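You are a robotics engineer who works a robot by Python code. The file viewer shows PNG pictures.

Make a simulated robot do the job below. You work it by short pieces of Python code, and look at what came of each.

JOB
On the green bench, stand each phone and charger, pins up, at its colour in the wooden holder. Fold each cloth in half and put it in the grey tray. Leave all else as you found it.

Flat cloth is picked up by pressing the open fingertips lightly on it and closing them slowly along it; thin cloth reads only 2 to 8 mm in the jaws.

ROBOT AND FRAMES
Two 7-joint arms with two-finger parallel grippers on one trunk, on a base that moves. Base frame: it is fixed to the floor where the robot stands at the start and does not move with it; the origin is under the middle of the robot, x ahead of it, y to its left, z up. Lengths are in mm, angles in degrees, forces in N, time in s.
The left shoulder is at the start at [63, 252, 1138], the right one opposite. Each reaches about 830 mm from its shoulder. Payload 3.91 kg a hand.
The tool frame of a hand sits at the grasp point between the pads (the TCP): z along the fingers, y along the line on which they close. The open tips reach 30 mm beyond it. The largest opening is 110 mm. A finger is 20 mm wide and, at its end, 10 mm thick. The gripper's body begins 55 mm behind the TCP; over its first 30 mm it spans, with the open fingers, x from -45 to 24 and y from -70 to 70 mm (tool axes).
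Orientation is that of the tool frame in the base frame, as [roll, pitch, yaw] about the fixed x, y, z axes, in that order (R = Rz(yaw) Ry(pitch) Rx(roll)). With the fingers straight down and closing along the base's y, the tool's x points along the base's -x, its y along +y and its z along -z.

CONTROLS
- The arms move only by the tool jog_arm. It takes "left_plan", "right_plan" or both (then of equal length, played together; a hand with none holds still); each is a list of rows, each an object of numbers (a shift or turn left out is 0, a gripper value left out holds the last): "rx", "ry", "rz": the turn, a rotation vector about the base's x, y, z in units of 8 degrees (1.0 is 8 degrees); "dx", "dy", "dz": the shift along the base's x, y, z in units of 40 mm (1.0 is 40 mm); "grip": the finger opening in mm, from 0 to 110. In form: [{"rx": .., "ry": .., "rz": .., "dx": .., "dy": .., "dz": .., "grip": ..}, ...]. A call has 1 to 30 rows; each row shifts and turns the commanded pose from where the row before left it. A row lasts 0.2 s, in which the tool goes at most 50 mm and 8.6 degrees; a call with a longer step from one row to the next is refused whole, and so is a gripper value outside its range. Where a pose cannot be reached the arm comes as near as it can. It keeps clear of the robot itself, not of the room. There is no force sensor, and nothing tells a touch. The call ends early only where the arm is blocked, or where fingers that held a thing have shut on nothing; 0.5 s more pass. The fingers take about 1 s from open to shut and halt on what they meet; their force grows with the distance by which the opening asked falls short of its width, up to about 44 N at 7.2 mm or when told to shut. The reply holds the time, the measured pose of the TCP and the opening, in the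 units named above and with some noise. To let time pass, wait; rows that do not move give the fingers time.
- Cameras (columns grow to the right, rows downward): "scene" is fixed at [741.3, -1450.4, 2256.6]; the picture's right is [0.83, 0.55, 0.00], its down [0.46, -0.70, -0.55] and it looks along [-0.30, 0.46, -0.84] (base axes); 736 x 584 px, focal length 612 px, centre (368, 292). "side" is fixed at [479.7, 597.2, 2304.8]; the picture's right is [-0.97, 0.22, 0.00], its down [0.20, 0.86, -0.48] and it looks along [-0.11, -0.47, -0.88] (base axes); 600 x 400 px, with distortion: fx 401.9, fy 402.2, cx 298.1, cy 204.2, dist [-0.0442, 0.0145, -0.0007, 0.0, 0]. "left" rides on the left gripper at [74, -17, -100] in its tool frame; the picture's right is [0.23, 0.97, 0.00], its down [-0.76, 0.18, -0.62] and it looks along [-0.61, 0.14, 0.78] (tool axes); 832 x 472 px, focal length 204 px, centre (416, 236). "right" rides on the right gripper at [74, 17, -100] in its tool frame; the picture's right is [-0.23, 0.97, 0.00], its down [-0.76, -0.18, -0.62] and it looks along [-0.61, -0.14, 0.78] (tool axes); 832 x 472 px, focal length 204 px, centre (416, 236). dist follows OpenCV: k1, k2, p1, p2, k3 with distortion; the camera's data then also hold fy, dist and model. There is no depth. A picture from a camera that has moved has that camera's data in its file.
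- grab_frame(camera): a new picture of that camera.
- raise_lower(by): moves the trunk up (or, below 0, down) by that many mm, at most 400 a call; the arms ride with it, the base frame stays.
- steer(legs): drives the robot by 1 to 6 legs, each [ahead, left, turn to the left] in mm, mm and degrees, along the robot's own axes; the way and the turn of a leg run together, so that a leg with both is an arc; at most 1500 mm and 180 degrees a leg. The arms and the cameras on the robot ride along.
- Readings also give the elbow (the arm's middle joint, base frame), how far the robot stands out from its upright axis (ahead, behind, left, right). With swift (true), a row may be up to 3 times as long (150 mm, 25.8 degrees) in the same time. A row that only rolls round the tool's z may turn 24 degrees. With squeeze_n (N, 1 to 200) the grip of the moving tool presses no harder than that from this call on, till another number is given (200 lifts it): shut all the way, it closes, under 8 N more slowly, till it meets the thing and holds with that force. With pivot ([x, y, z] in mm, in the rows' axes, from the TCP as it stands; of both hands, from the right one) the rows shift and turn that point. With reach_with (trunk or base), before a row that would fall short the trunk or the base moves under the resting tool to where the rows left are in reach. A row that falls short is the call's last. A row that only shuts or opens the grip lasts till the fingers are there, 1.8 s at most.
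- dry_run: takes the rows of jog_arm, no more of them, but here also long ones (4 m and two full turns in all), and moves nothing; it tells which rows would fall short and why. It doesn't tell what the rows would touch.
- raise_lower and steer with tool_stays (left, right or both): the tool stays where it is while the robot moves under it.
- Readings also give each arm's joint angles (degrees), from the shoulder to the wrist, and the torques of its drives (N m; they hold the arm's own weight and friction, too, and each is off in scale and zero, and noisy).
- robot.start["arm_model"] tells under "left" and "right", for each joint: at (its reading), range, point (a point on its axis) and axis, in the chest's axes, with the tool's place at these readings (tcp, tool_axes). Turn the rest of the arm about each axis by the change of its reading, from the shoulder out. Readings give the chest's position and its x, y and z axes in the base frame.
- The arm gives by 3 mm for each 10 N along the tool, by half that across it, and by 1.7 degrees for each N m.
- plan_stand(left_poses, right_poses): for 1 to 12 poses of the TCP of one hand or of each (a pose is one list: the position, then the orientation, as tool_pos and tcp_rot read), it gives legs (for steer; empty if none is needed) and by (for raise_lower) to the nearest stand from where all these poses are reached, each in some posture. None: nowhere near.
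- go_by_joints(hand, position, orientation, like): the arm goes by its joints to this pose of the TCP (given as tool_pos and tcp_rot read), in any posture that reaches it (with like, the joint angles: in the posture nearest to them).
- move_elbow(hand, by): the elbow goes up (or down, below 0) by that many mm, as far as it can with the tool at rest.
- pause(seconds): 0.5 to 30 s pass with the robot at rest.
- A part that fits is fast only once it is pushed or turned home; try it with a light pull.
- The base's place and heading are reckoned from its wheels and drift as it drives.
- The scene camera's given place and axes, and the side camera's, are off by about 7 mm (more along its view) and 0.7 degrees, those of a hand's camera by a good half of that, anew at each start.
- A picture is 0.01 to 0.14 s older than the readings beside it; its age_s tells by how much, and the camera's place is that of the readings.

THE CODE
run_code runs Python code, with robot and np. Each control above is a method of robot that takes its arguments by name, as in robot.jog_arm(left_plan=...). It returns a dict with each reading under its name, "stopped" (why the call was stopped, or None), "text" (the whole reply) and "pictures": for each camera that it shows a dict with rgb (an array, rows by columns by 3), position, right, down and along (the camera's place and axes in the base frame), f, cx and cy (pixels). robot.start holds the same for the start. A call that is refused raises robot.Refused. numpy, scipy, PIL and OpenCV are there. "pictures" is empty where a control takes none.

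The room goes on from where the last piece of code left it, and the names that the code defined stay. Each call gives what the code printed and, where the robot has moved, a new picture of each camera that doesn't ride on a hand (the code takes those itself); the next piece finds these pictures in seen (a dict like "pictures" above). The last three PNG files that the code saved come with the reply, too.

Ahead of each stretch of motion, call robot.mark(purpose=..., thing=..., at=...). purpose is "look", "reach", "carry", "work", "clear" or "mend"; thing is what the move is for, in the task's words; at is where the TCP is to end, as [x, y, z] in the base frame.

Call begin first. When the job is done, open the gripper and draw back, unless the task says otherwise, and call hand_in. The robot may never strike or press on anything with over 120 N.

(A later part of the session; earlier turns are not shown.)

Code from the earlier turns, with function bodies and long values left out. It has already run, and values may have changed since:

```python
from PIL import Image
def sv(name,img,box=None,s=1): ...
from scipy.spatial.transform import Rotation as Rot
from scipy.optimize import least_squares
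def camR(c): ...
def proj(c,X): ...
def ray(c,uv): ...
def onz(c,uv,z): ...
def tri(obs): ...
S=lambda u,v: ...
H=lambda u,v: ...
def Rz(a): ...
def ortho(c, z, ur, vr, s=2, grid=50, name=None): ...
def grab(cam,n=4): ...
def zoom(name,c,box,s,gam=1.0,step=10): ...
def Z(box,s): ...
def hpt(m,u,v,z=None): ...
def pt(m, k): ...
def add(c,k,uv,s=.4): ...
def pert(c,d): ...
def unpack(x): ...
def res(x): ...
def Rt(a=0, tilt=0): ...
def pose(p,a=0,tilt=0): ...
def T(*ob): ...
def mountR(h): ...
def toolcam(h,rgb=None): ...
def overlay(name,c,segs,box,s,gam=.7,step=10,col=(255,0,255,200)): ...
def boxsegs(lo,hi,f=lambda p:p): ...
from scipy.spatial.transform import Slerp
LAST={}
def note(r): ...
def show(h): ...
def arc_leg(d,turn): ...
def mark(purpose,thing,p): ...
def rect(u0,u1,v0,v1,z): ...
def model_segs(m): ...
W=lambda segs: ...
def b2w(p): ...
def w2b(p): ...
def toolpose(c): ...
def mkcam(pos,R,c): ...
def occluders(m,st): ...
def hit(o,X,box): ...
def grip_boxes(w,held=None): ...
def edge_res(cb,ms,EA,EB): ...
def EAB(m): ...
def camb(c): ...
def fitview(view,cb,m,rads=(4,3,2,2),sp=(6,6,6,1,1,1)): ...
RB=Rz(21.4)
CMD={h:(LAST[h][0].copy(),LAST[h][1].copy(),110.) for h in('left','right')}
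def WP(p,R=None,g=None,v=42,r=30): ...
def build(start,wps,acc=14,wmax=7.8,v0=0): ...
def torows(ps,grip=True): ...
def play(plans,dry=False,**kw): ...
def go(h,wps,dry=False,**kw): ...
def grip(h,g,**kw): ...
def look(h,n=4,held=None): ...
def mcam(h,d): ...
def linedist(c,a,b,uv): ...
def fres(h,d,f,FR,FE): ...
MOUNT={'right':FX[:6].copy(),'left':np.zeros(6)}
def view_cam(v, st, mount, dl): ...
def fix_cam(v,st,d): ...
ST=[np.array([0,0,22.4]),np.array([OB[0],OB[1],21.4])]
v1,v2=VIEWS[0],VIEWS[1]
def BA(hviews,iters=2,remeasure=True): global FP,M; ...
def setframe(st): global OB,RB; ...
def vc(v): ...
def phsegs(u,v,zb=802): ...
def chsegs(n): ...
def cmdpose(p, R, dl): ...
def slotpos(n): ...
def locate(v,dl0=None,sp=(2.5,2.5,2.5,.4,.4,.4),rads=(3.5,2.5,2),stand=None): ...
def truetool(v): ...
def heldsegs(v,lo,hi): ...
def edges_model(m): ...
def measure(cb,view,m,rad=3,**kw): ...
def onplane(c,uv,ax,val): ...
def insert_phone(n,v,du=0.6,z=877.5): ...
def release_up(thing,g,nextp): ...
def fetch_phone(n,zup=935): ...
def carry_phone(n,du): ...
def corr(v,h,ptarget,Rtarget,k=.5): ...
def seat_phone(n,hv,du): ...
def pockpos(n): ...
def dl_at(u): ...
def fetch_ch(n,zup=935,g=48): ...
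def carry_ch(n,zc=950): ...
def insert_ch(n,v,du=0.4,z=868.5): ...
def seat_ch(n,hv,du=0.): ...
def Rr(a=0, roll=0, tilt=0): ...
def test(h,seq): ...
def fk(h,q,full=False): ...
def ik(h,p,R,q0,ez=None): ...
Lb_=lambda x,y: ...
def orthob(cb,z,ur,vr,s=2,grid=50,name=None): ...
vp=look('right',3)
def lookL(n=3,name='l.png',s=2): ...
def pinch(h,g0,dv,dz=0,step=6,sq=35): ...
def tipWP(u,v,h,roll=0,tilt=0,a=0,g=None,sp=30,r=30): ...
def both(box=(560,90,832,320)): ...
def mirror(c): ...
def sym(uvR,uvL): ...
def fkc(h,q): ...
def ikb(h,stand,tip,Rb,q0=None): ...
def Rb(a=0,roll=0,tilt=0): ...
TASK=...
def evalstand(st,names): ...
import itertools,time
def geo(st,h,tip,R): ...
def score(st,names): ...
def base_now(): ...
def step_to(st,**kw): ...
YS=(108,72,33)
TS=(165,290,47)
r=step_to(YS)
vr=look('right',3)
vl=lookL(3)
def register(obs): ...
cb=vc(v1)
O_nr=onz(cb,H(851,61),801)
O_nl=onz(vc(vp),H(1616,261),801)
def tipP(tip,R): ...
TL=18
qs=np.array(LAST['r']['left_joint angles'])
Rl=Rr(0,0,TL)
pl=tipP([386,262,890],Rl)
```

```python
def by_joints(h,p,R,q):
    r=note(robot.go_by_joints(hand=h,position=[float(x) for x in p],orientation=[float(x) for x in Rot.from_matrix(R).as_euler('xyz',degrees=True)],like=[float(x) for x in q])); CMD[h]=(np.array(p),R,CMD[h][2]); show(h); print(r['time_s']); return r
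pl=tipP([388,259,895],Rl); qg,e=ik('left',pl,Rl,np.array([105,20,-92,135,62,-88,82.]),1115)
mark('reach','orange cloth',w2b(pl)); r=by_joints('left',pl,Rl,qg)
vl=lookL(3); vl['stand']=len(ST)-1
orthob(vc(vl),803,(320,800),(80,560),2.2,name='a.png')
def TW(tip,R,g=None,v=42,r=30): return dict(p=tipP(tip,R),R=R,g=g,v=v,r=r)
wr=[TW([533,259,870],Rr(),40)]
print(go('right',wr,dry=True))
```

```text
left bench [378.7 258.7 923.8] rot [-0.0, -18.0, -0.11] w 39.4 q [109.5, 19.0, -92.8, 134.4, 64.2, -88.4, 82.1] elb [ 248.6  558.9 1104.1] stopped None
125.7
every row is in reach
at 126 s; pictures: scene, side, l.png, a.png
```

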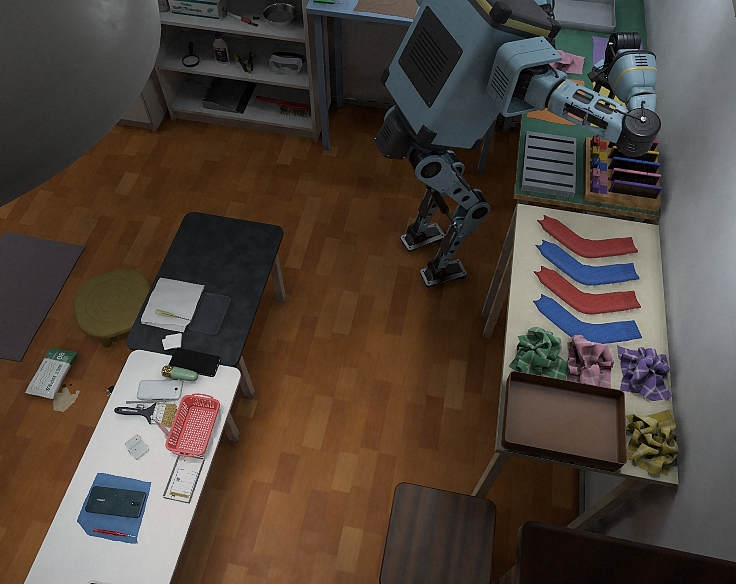

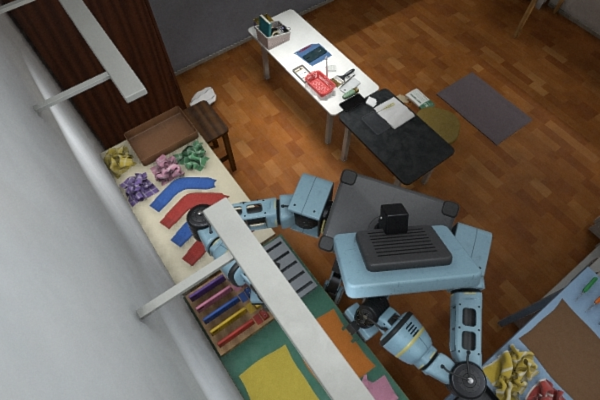

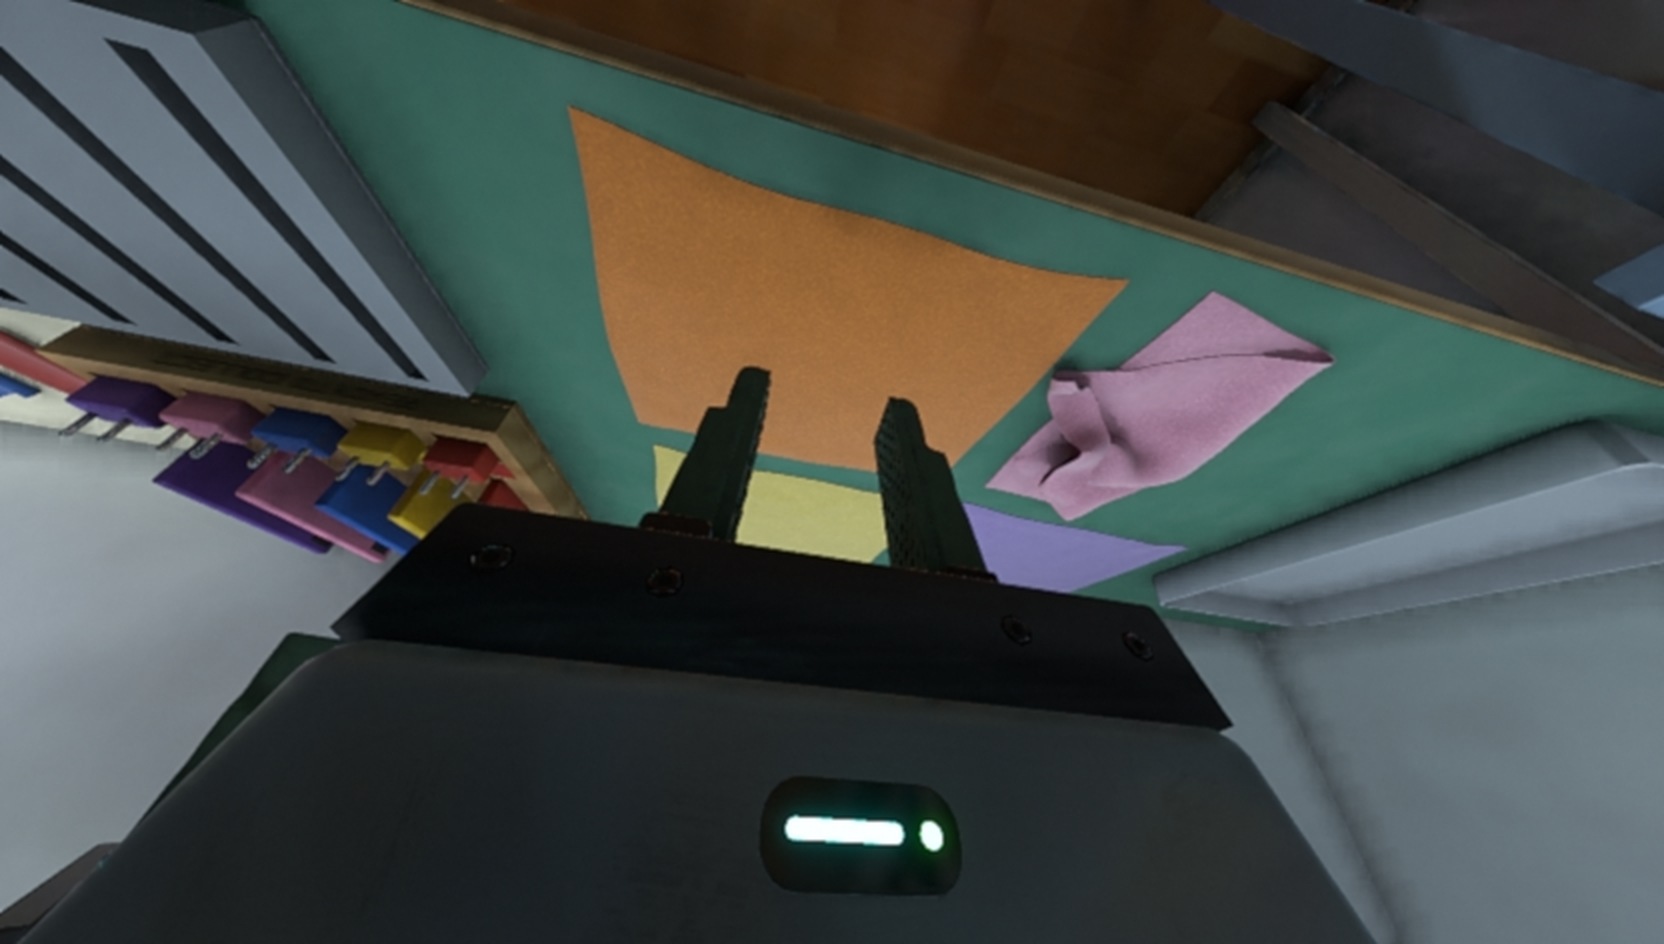

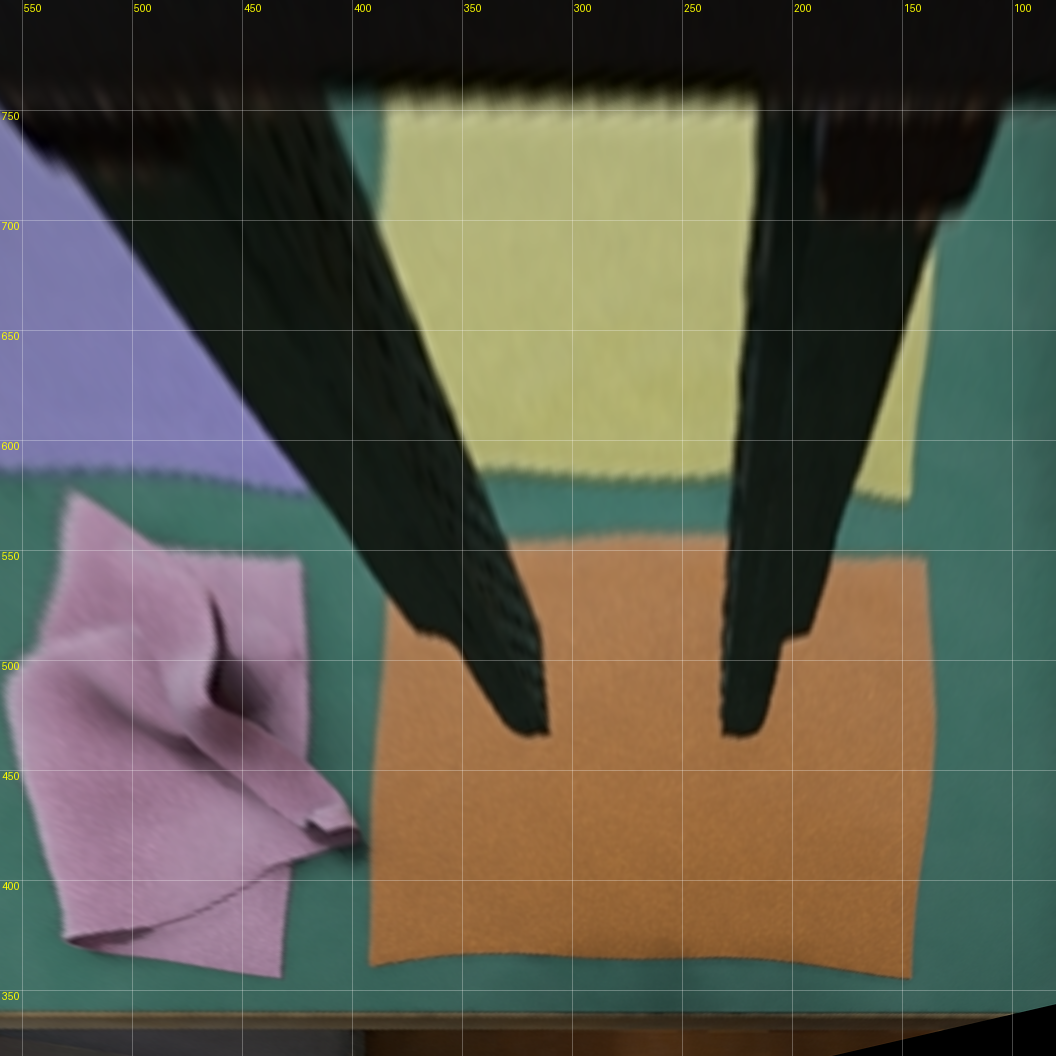

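```python
def dense(start,wps,T):
    ps=[start[0]]+[w['p'] for w in wps]; Rs=[start[1]]; gs=[start[2]]
    for w in wps: Rs.append(Rs[-1] if w['R'] is None else w['R']); gs.append(gs[-1] if w['g'] is None else w['g'])
    n=len(wps); L=[np.linalg.norm(ps[i+1]-ps[i]) for i in range(n)]
    lin=lambda t:(lambda i:ps[i]+(t-i)*(ps[i+1]-ps[i]))(min(int(t),n-1)); Pp=np.array([lin(t) for t in T])
    for i in range(1,n):
        r=wps[i-1]['r']
        if r<=0 or L[i-1]<1e-3 or L[i]<1e-3: continue
        a=min(r/L[i-1],.5); b=min(r/L[i],.5); A_=lin(i-a);Bq=lin(i+b); k=np.where((T>=i-a)&(T<=i+b))[0]
        s=np.where(T[k]<i,.5*(T[k]-(i-a))/a,.5+.5*(T[k]-i)/b)[:,None]; Pp[k]=(1-s)**2*A_+2*s*(1-s)*ps[i]+s*s*Bq
    return Pp,Slerp(np.arange(n+1),Rot.from_matrix(np.array(Rs))),gs
def build2(W_,acc=12,wmax=7.8,start=None):
    start=start or CMD; n=len(next(iter(W_.values()))); T=np.linspace(0,n,n*200+1); D={h:dense(start[h],w,T) for h,w in W_.items()}
    dp=np.max([np.linalg.norm(np.diff(d[0],axis=0),axis=1) for d in D.values()],0)
    da=np.max([(lambda RR:np.degrees((RR[1:]*RR[:-1].inv()).magnitude()))(d[1](T)) for d in D.values()],0)
    seg=np.minimum((T[:-1]+1e-9).astype(int),n-1); vm=np.array([min(w[i]['v'] for w in W_.values()) for i in range(n)],float)[seg]
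    ds=np.maximum(np.maximum(dp,da*42/wmax),1e-6); vlim=np.minimum(vm*ds/np.maximum(dp,1e-9),42)
    v=np.r_[vlim,2.]; v[0]=min(v[0],4)
    for i in range(1,len(v)): v[i]=min(v[i],np.sqrt(v[i-1]**2+2*acc*ds[i-1]))
    for i in range(len(v)-2,-1,-1): v[i]=min(v[i],np.sqrt(v[i+1]**2+2*acc*ds[i]))
    tt=np.r_[0,np.cumsum(2*ds/(v[1:]+v[:-1]))]; N=max(1,int(np.ceil(tt[-1]-1e-6))); tk=np.interp(np.linspace(0,tt[-1],N+1),tt,T)
    return {h:[(np.array([np.interp(t,T,d[0][:,j]) for j in range(3)]),d[1](t).as_matrix(),float(np.interp(t,np.arange(n+1),d[2]))) for t in tk] for h,d in D.items()}
def go2(wl,wr,dry=False,acc=12,**kw): return play(build2({'left':wl,'right':wr},acc),dry,**kw)
def ok2(wl,wr):
    t=go2(wl,wr,dry=True); print(t); return t.startswith('every')
CMD['left']=(CMD['left'][0],CMD['left'][1],40.); CMD['right']=(CMD['right'][0],CMD['right'][1],36.5)
wl=[TW([392,267,870],Rl),TW([392,267,816],Rl,v=26,r=0),TW([392,267,804.5],Rl,v=6)]
wr=[TW([536,250,880],Rr()),TW([534,256.5,811],Rr(),v=26,r=0),TW([534,256.5,799.3],Rr(),v=6)]
if ok2(wl,wr):
    robot.jog_arm; mark('reach','orange cloth',[534,256.5,829.3])
    pl_=build2({'left':wl,'right':wr})
    pl_['right']=[(p,R,36.5 if i==0 else 40.) for i,(p,R,g) in enumerate(pl_['right'])]
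    r=play(pl_); vl=lookL(2); vr=look('right',2); sv('r.png',vr['rgb'],None,2)
```

```text
every row is in reach
rows 14 t 129.3 err [-0.8  0.   1.6] left bench [381.9 267.  834.6] rot [-0.1, -18.1, -0.01] w 39.4 q [100.8, 20.5, -102.9, 129.2, 49.4, -81.8, 79.8] elb [ 231.8  559.6 1051.9] stopped None
rows 14 t 129.3 err [-0.4  0.6  2.7] right bench [533.6 257.1 832. ] rot [0.2, -0.3, 0.09] w 40.0 q [97.9, 25.8, -88.7, 102.8, -107.8, 87.1, -69.4] elb [ 614.5  -40.5 1046. ] stopped None
at 129 s; pictures: scene, side, l.png, r.png
```

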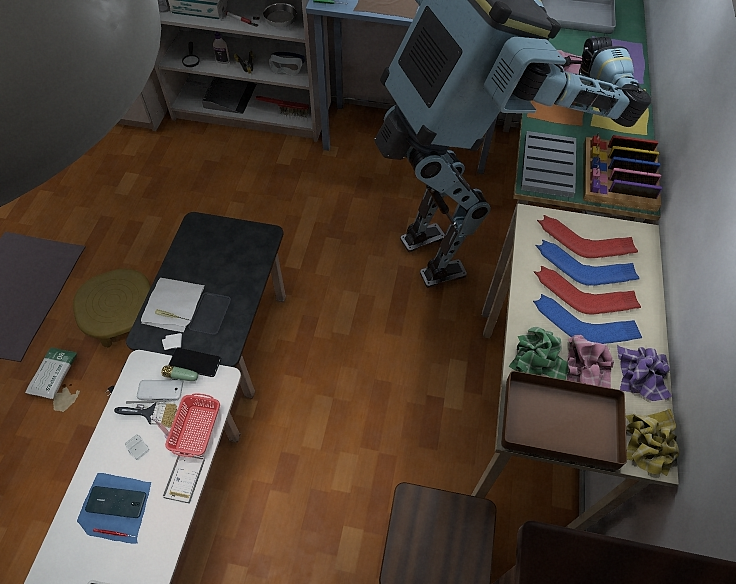

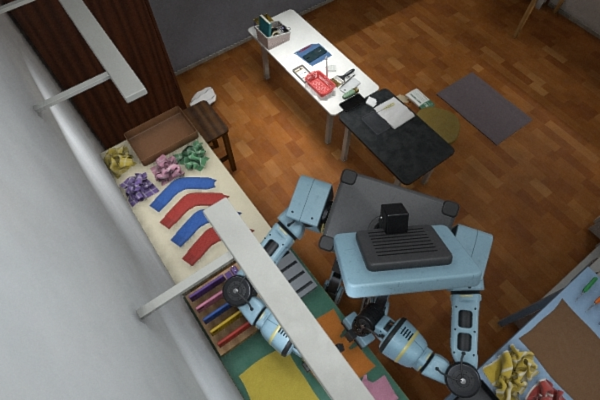

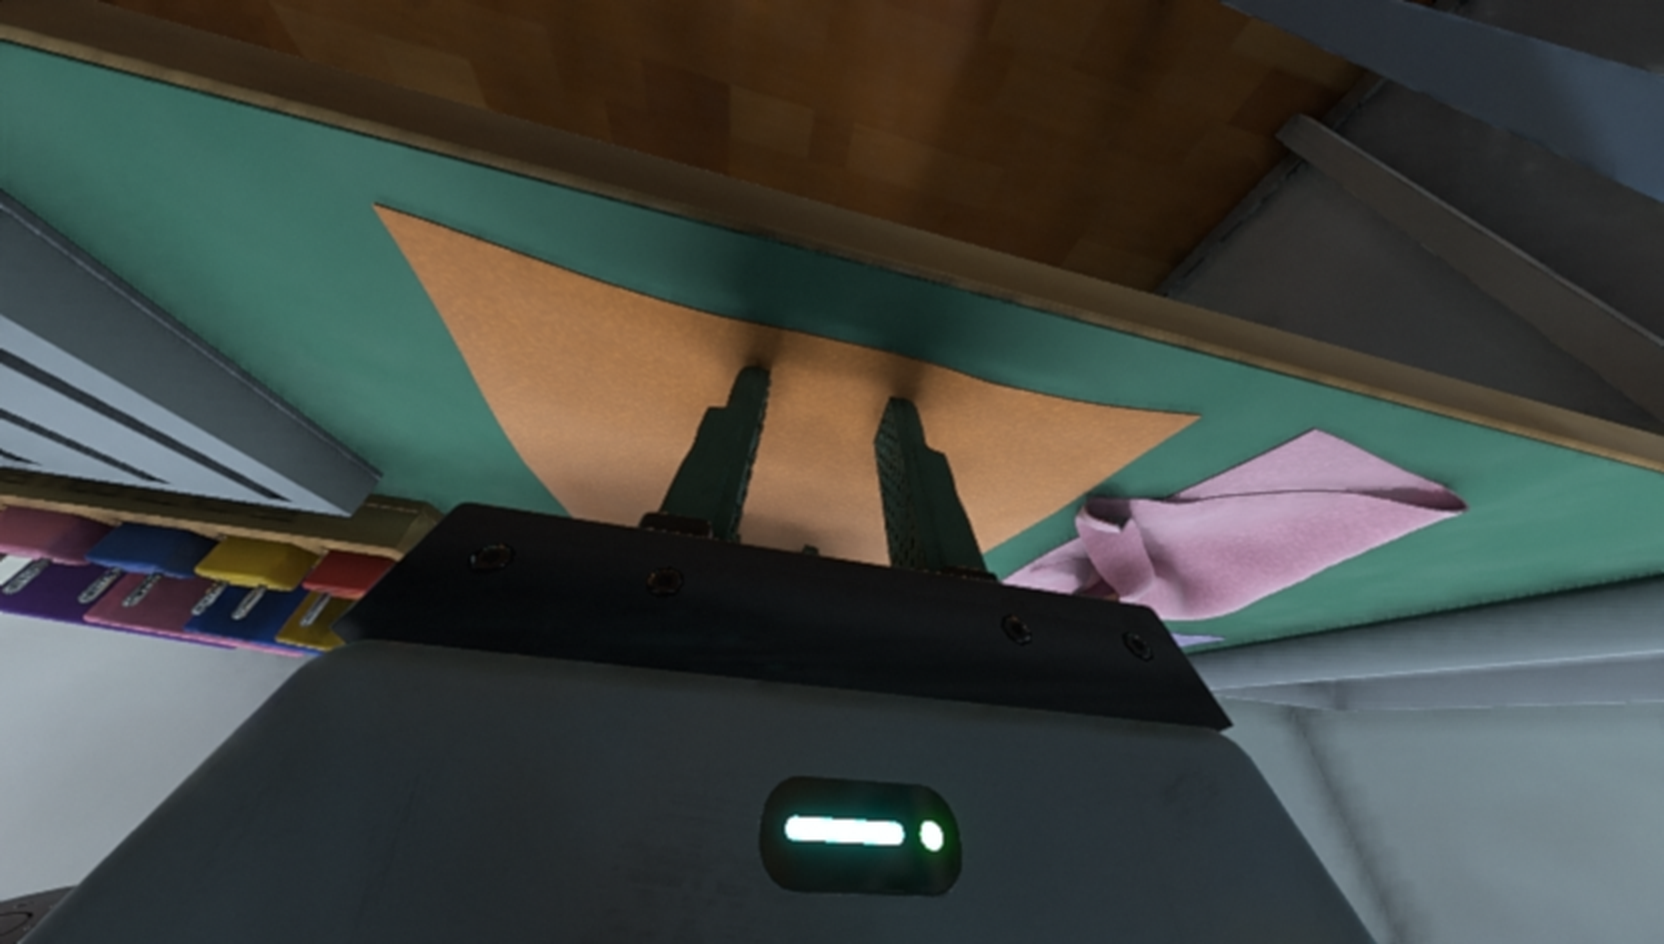

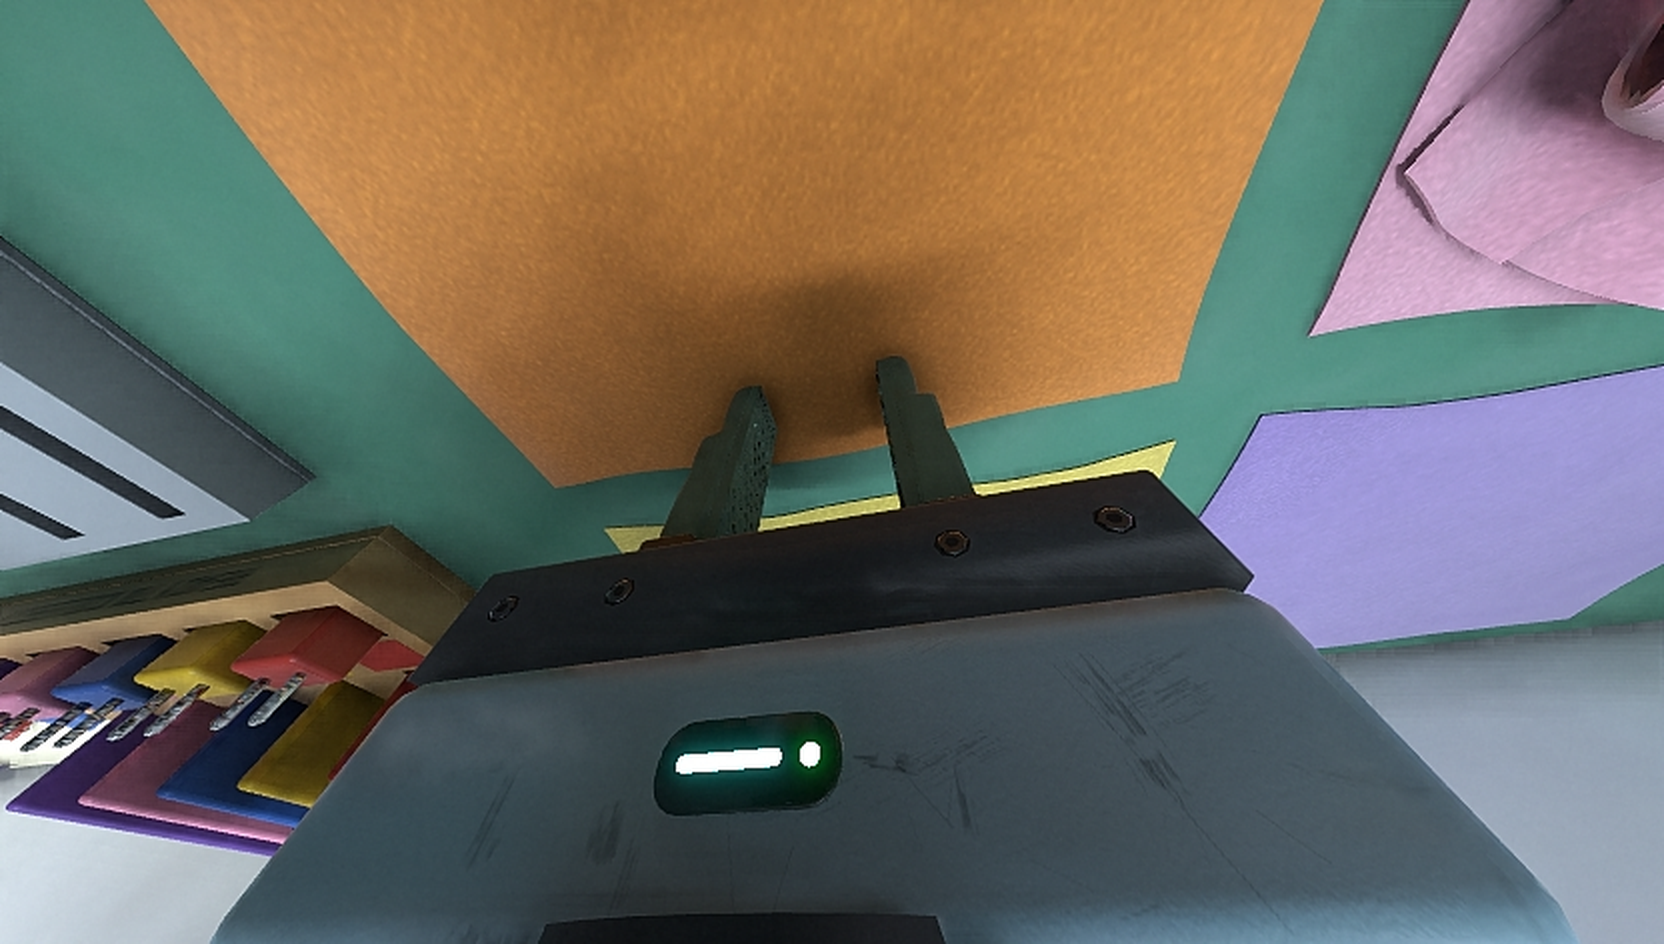

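```python
def pinch2(dz={'left':0,'right':0},g0=40,step=5,sq=35,dv={'left':0,'right':0}):
    n=int(np.ceil(g0/step)); pl_={}
    for h in dz:
        p,R,_=CMD[h]; ps=[(p,R,g0)]
        for i in range(1,n+1): ps.append((p+np.array([0,0,dz[h]])+(R[:,1]*dv[h]*i/n),R,g0*(1-i/n)))
        pl_[h]=ps+[ps[-1]]*2
    return play(pl_,squeeze_n=sq)
def pair(name,bl=(250,100,600,300),br=(250,100,600,300),s=4):
    a=lookL(1,None); a['stand']=len(ST)-1; b=look('right',1); b['stand']=len(ST)-1; b['dl']=np.zeros(6)
    ia=zoom(None,a,bl,s,.7,50); ib=zoom(None,b,br,s,.7,50); im=Image.new('RGB',(max(ia.width,ib.width),ia.height+ib.height)); im.paste(ia,(0,0)); im.paste(ib,(0,ia.height)); im.save(name); return a,b
mark('work','orange cloth',[534,256.5,829.3])
r=pinch2({'left':-.7,'right':0}); vl,vr=pair('a.png')
```

```text
rows 10 t 132.8 err [-0.9 -0.3  2.1] left bench [381.9 266.7 834.4] rot [0.1, -18.3, -0.11] w 2.0 q [100.7, 20.5, -103.0, 129.3, 49.0, -81.9, 79.8] elb [ 231.7  559.7 1051. ] stopped None
rows 10 t 132.8 err [-0.4  0.7  2.5] right bench [533.6 257.2 831.8] rot [0.1, -0.3, -0.11] w 2.0 q [97.9, 25.7, -88.7, 102.6, -107.7, 87.2, -69.3] elb [ 614.   -39.2 1045.9] stopped None
at 133 s; pictures: scene, side, a.png
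```

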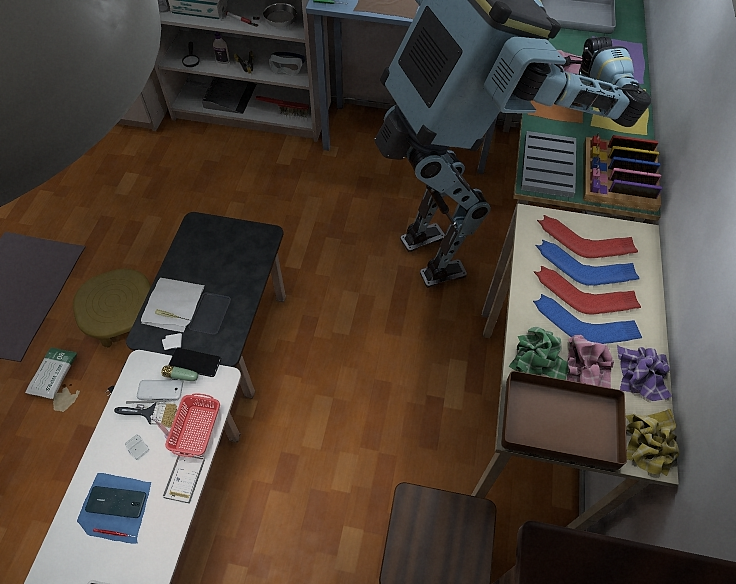

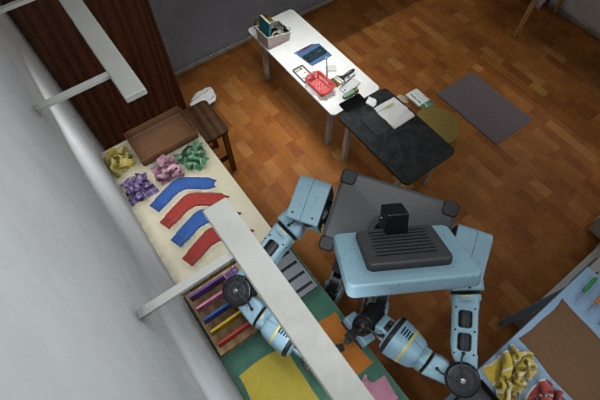

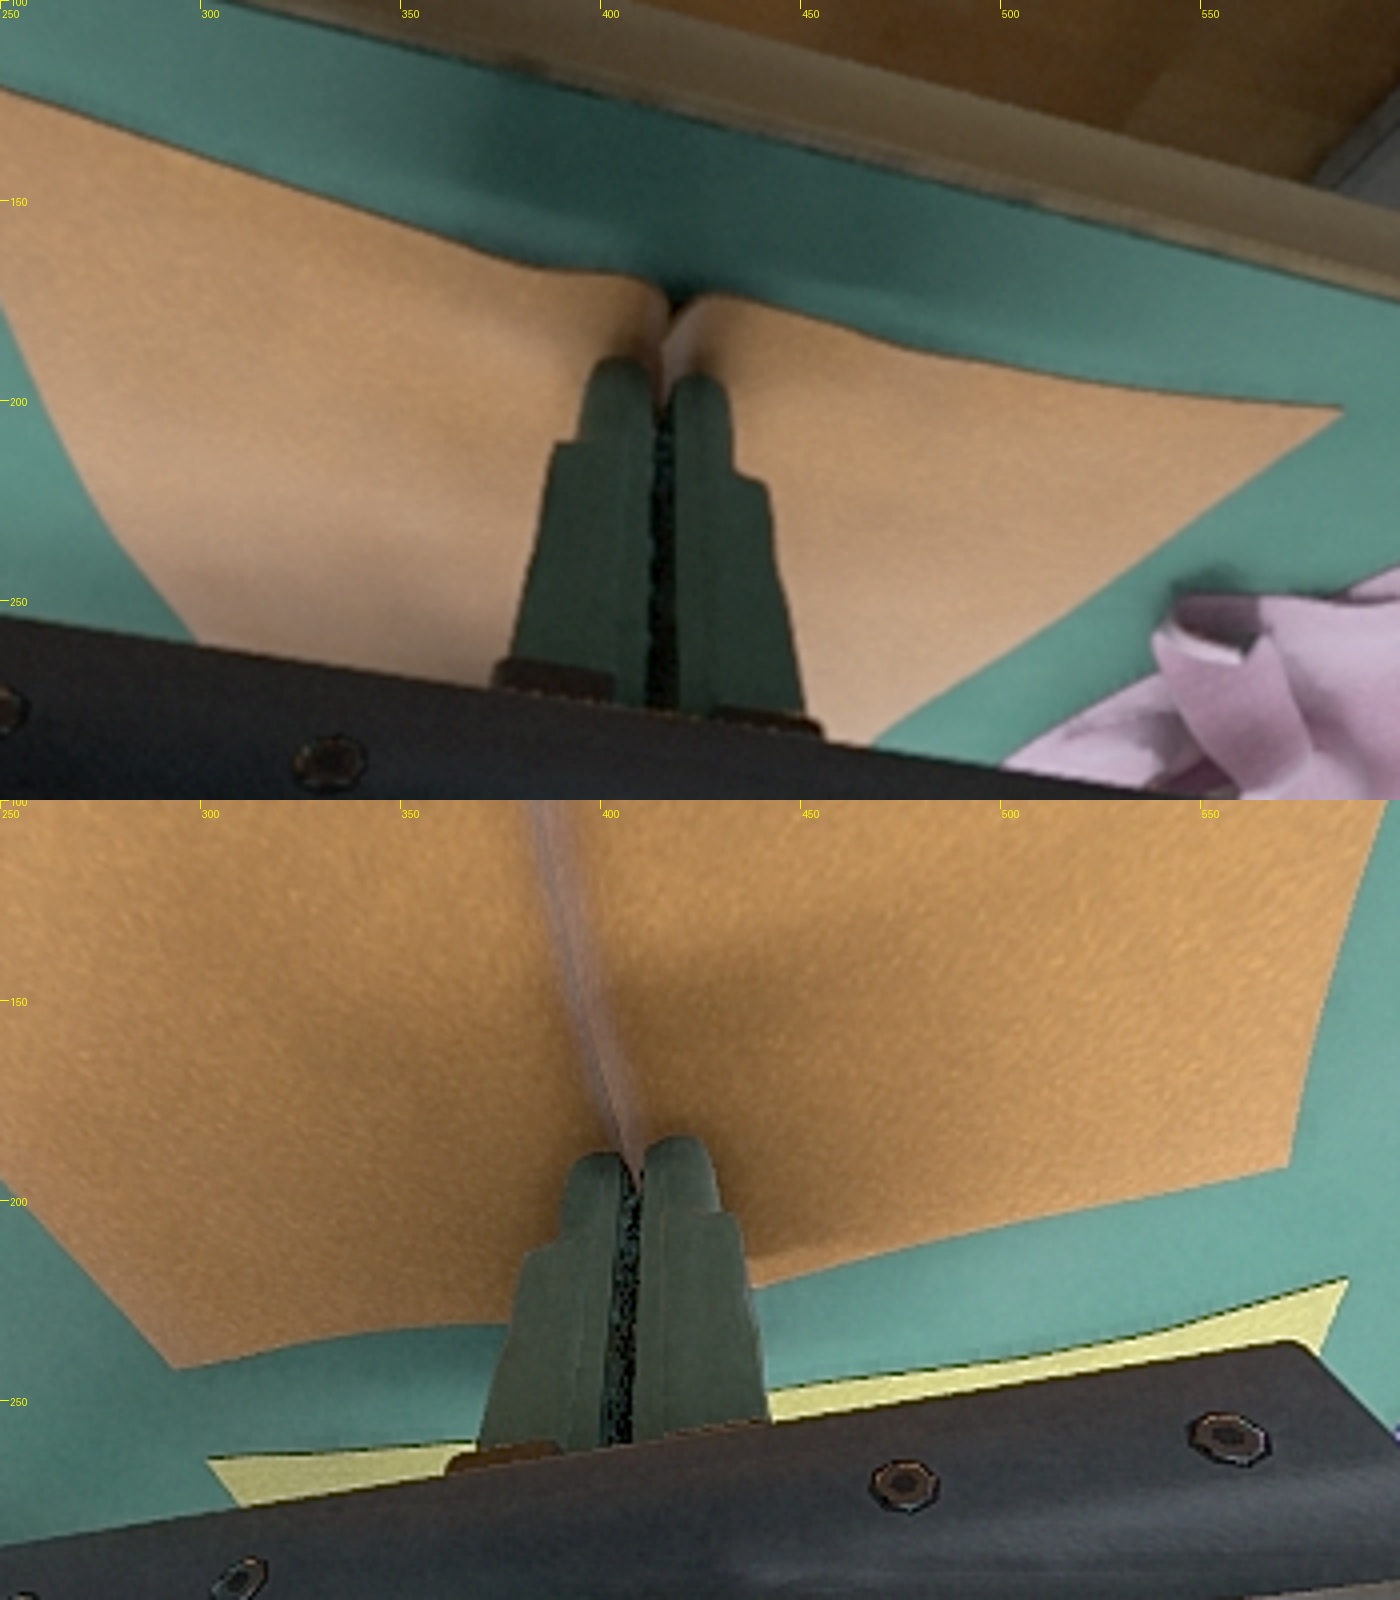

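```python
def tipnow(h): return w2b(CMD[h][0]+30*CMD[h][1][:,2])
def both_wps(steps):
    # steps: (shift from the present tips, roll, tilt left, tilt right, speed, blend)
    out={}
    for h in('left','right'):
        t0=tipnow(h); out[h]=[TW(t0+np.array(s[0]),Rr(0,s[1],s[2] if h=='left' else s[3]),v=s[4],r=s[5]) for s in steps]
    return out['left'],out['right']
wl,wr=both_wps([([0,0,90],0,TL,0,22,40),([35,10,168],0,TL,0,26,0)])
if ok2(wl,wr):
    mark('work','orange cloth',w2b(wr[-1]['p'])); r=go2(wl,wr,acc=8)
    vl=lookL(1); vr=look('right',1); sv('r.png',vr['rgb'],None,2)
```

```text
every row is in reach
rows 10 t 135.2 err [-0.4  0.  -0.5] left bench [417.3 277.  999.8] rot [-0.0, -18.2, -0.21] w 2.0 q [117.4, 19.8, -83.8, 127.3, 77.5, -89.4, 73.5] elb [ 247.   563.6 1153.9] stopped None
rows 10 t 135.2 err [-0.1  0.3  0. ] right bench [568.9 266.8 997.3] rot [0.1, -0.1, -0.11] w 2.0 q [112.5, 25.6, -77.8, 99.4, -91.7, 100.9, -73.2] elb [ 626.5  -31.2 1130. ] stopped None
at 136 s; pictures: scene, side, l.png, r.png
```

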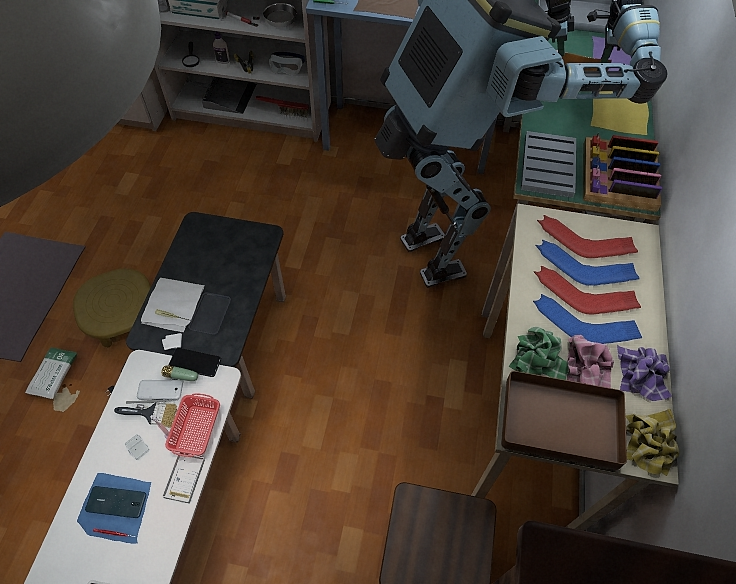

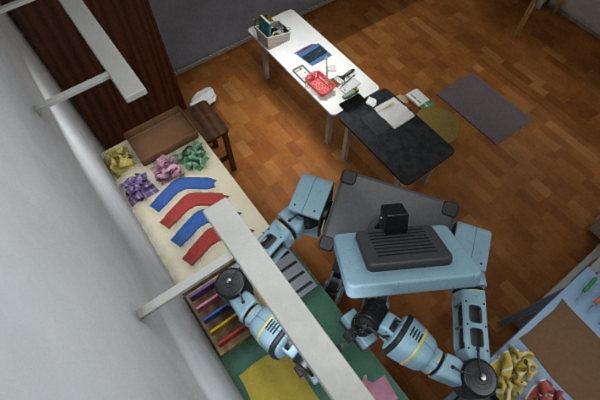

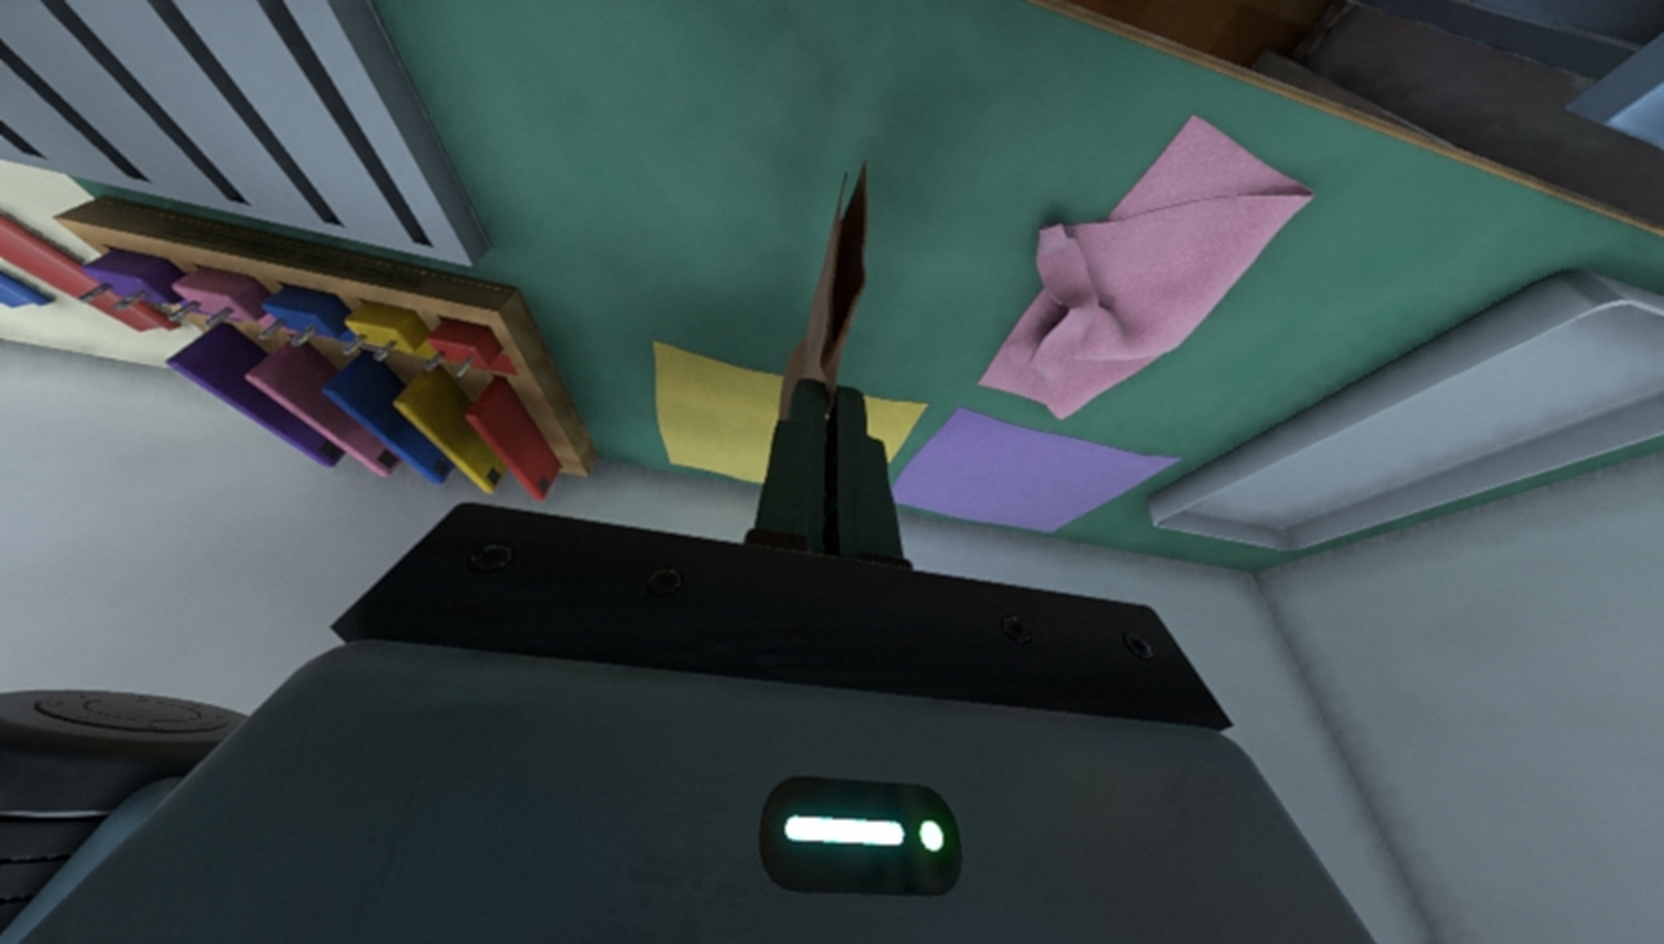

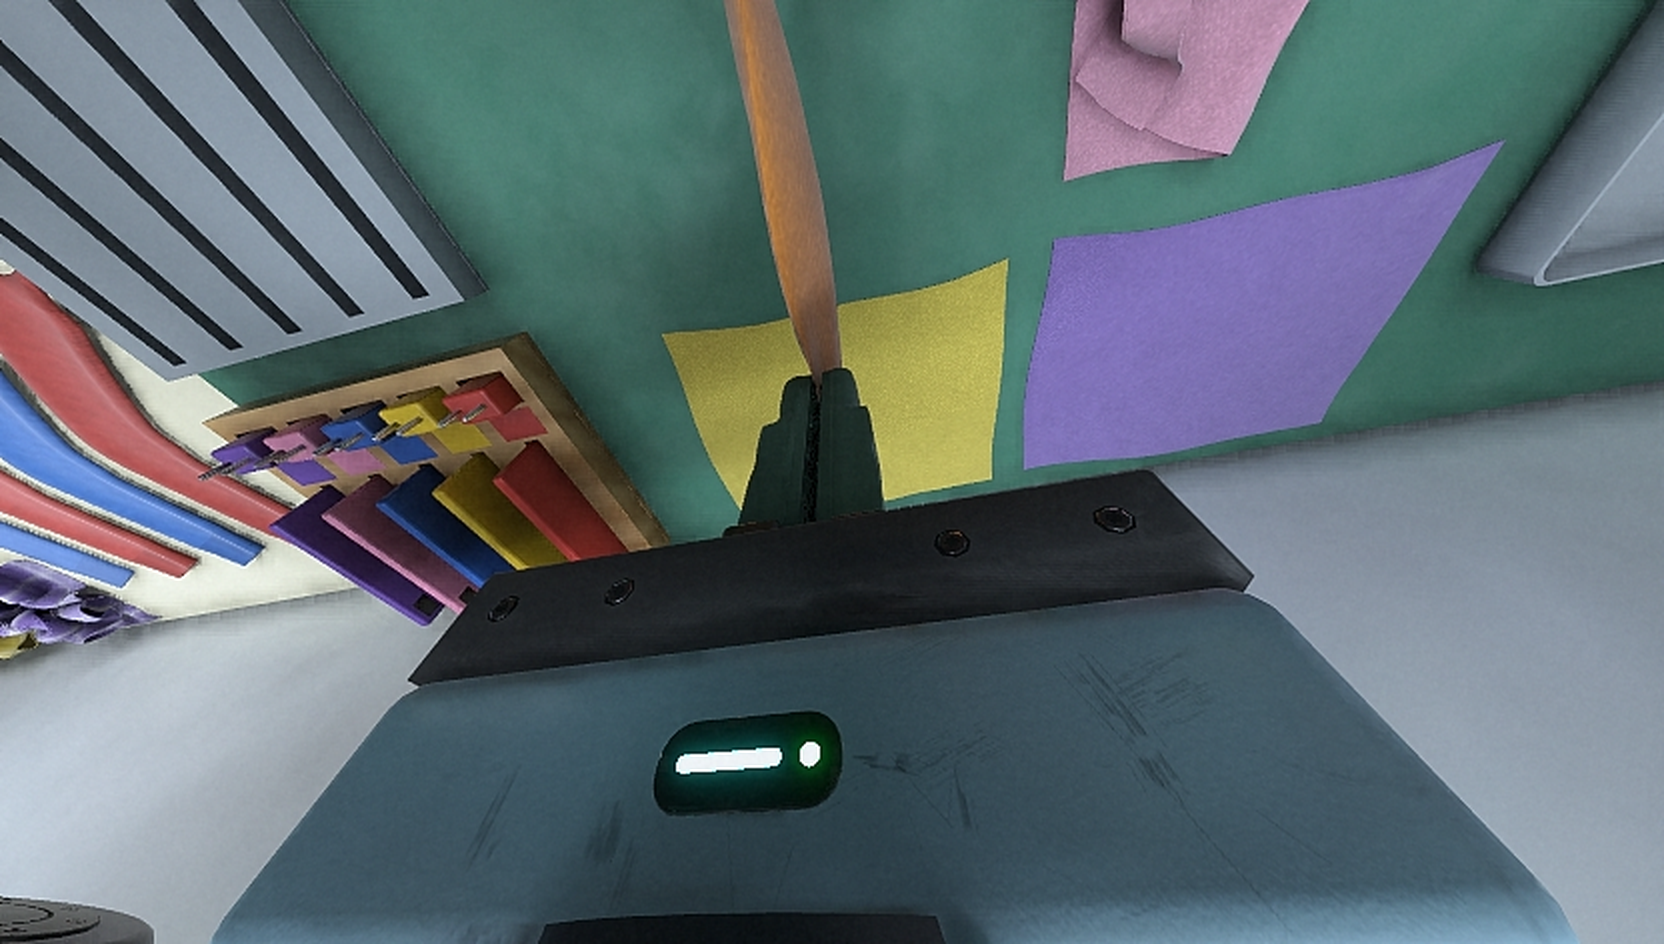

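```python
vr['stand']=len(ST)-1; locate(vr,np.zeros(6)); cb=vc(vr)
PU={'nr':onz(cb,H(1054,240),801),'nl':onz(cb,H(1505,140),801),'fr':onz(cb,H(1023,469),801),'fl':onz(cb,H(1322,422),801)}
YE={'nr':onz(cb,H(662,334),801),'nl':onz(cb,H(1009,259),801),'fl':onz(cb,H(992,479),801)}; PKfr=onz(cb,H(1064,181),801); print(PU,YE,PKfr)
DOFF=tipnow('left')-tipnow('right'); print(DOFF)
mark('carry','orange cloth',[560,590,997])
r=step_to(TS)
vl=lookL(1); vr=look('right',1); sv('r.png',vr['rgb'],None,2)
```

```text
edges 198 med 0.06 inl 0.97 dl [-1.39, -1.76, -1.13, 0.05, 0.1, -0.01] sd [0.74, 0.52, 1.19, 0.1, 0.09, 0.08]
{'nr': array([576.2, 414.2, 801. ]), 'nl': array([581.1, 660.8, 801. ]), 'fr': array([766.9, 406.6, 801. ]), 'fl': array([772.2, 654.4, 801. ])} {'nr': array([575.5, 139.7, 801. ]), 'nl': array([581.1, 386.4, 801. ]), 'fl': array([772.8, 378.5, 801. ])} [545.  416.7 801. ]
[-142.    10.5    4.5]
leg [185.3 131.2  13.6]
base [167.9 291.5  46.8] None 137.8
left bench [ 416.9  567.5 1000.3] rot [-0.1, -18.1, 13.59] w 2.0 q [117.4, 19.8, -83.8, 127.2, 77.6, -89.5, 73.7] elb [ 184.2  805.9 1154. ] stopped None
right bench [565.8 592.3 997.3] rot [0.0, 0.0, 13.69] w 2.0 q [112.5, 25.5, -77.8, 99.3, -91.6, 101.0, -73.5] elb [ 691.   315.7 1129.9] stopped None
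at 139 s; pictures: scene, side, l.png, r.png
```

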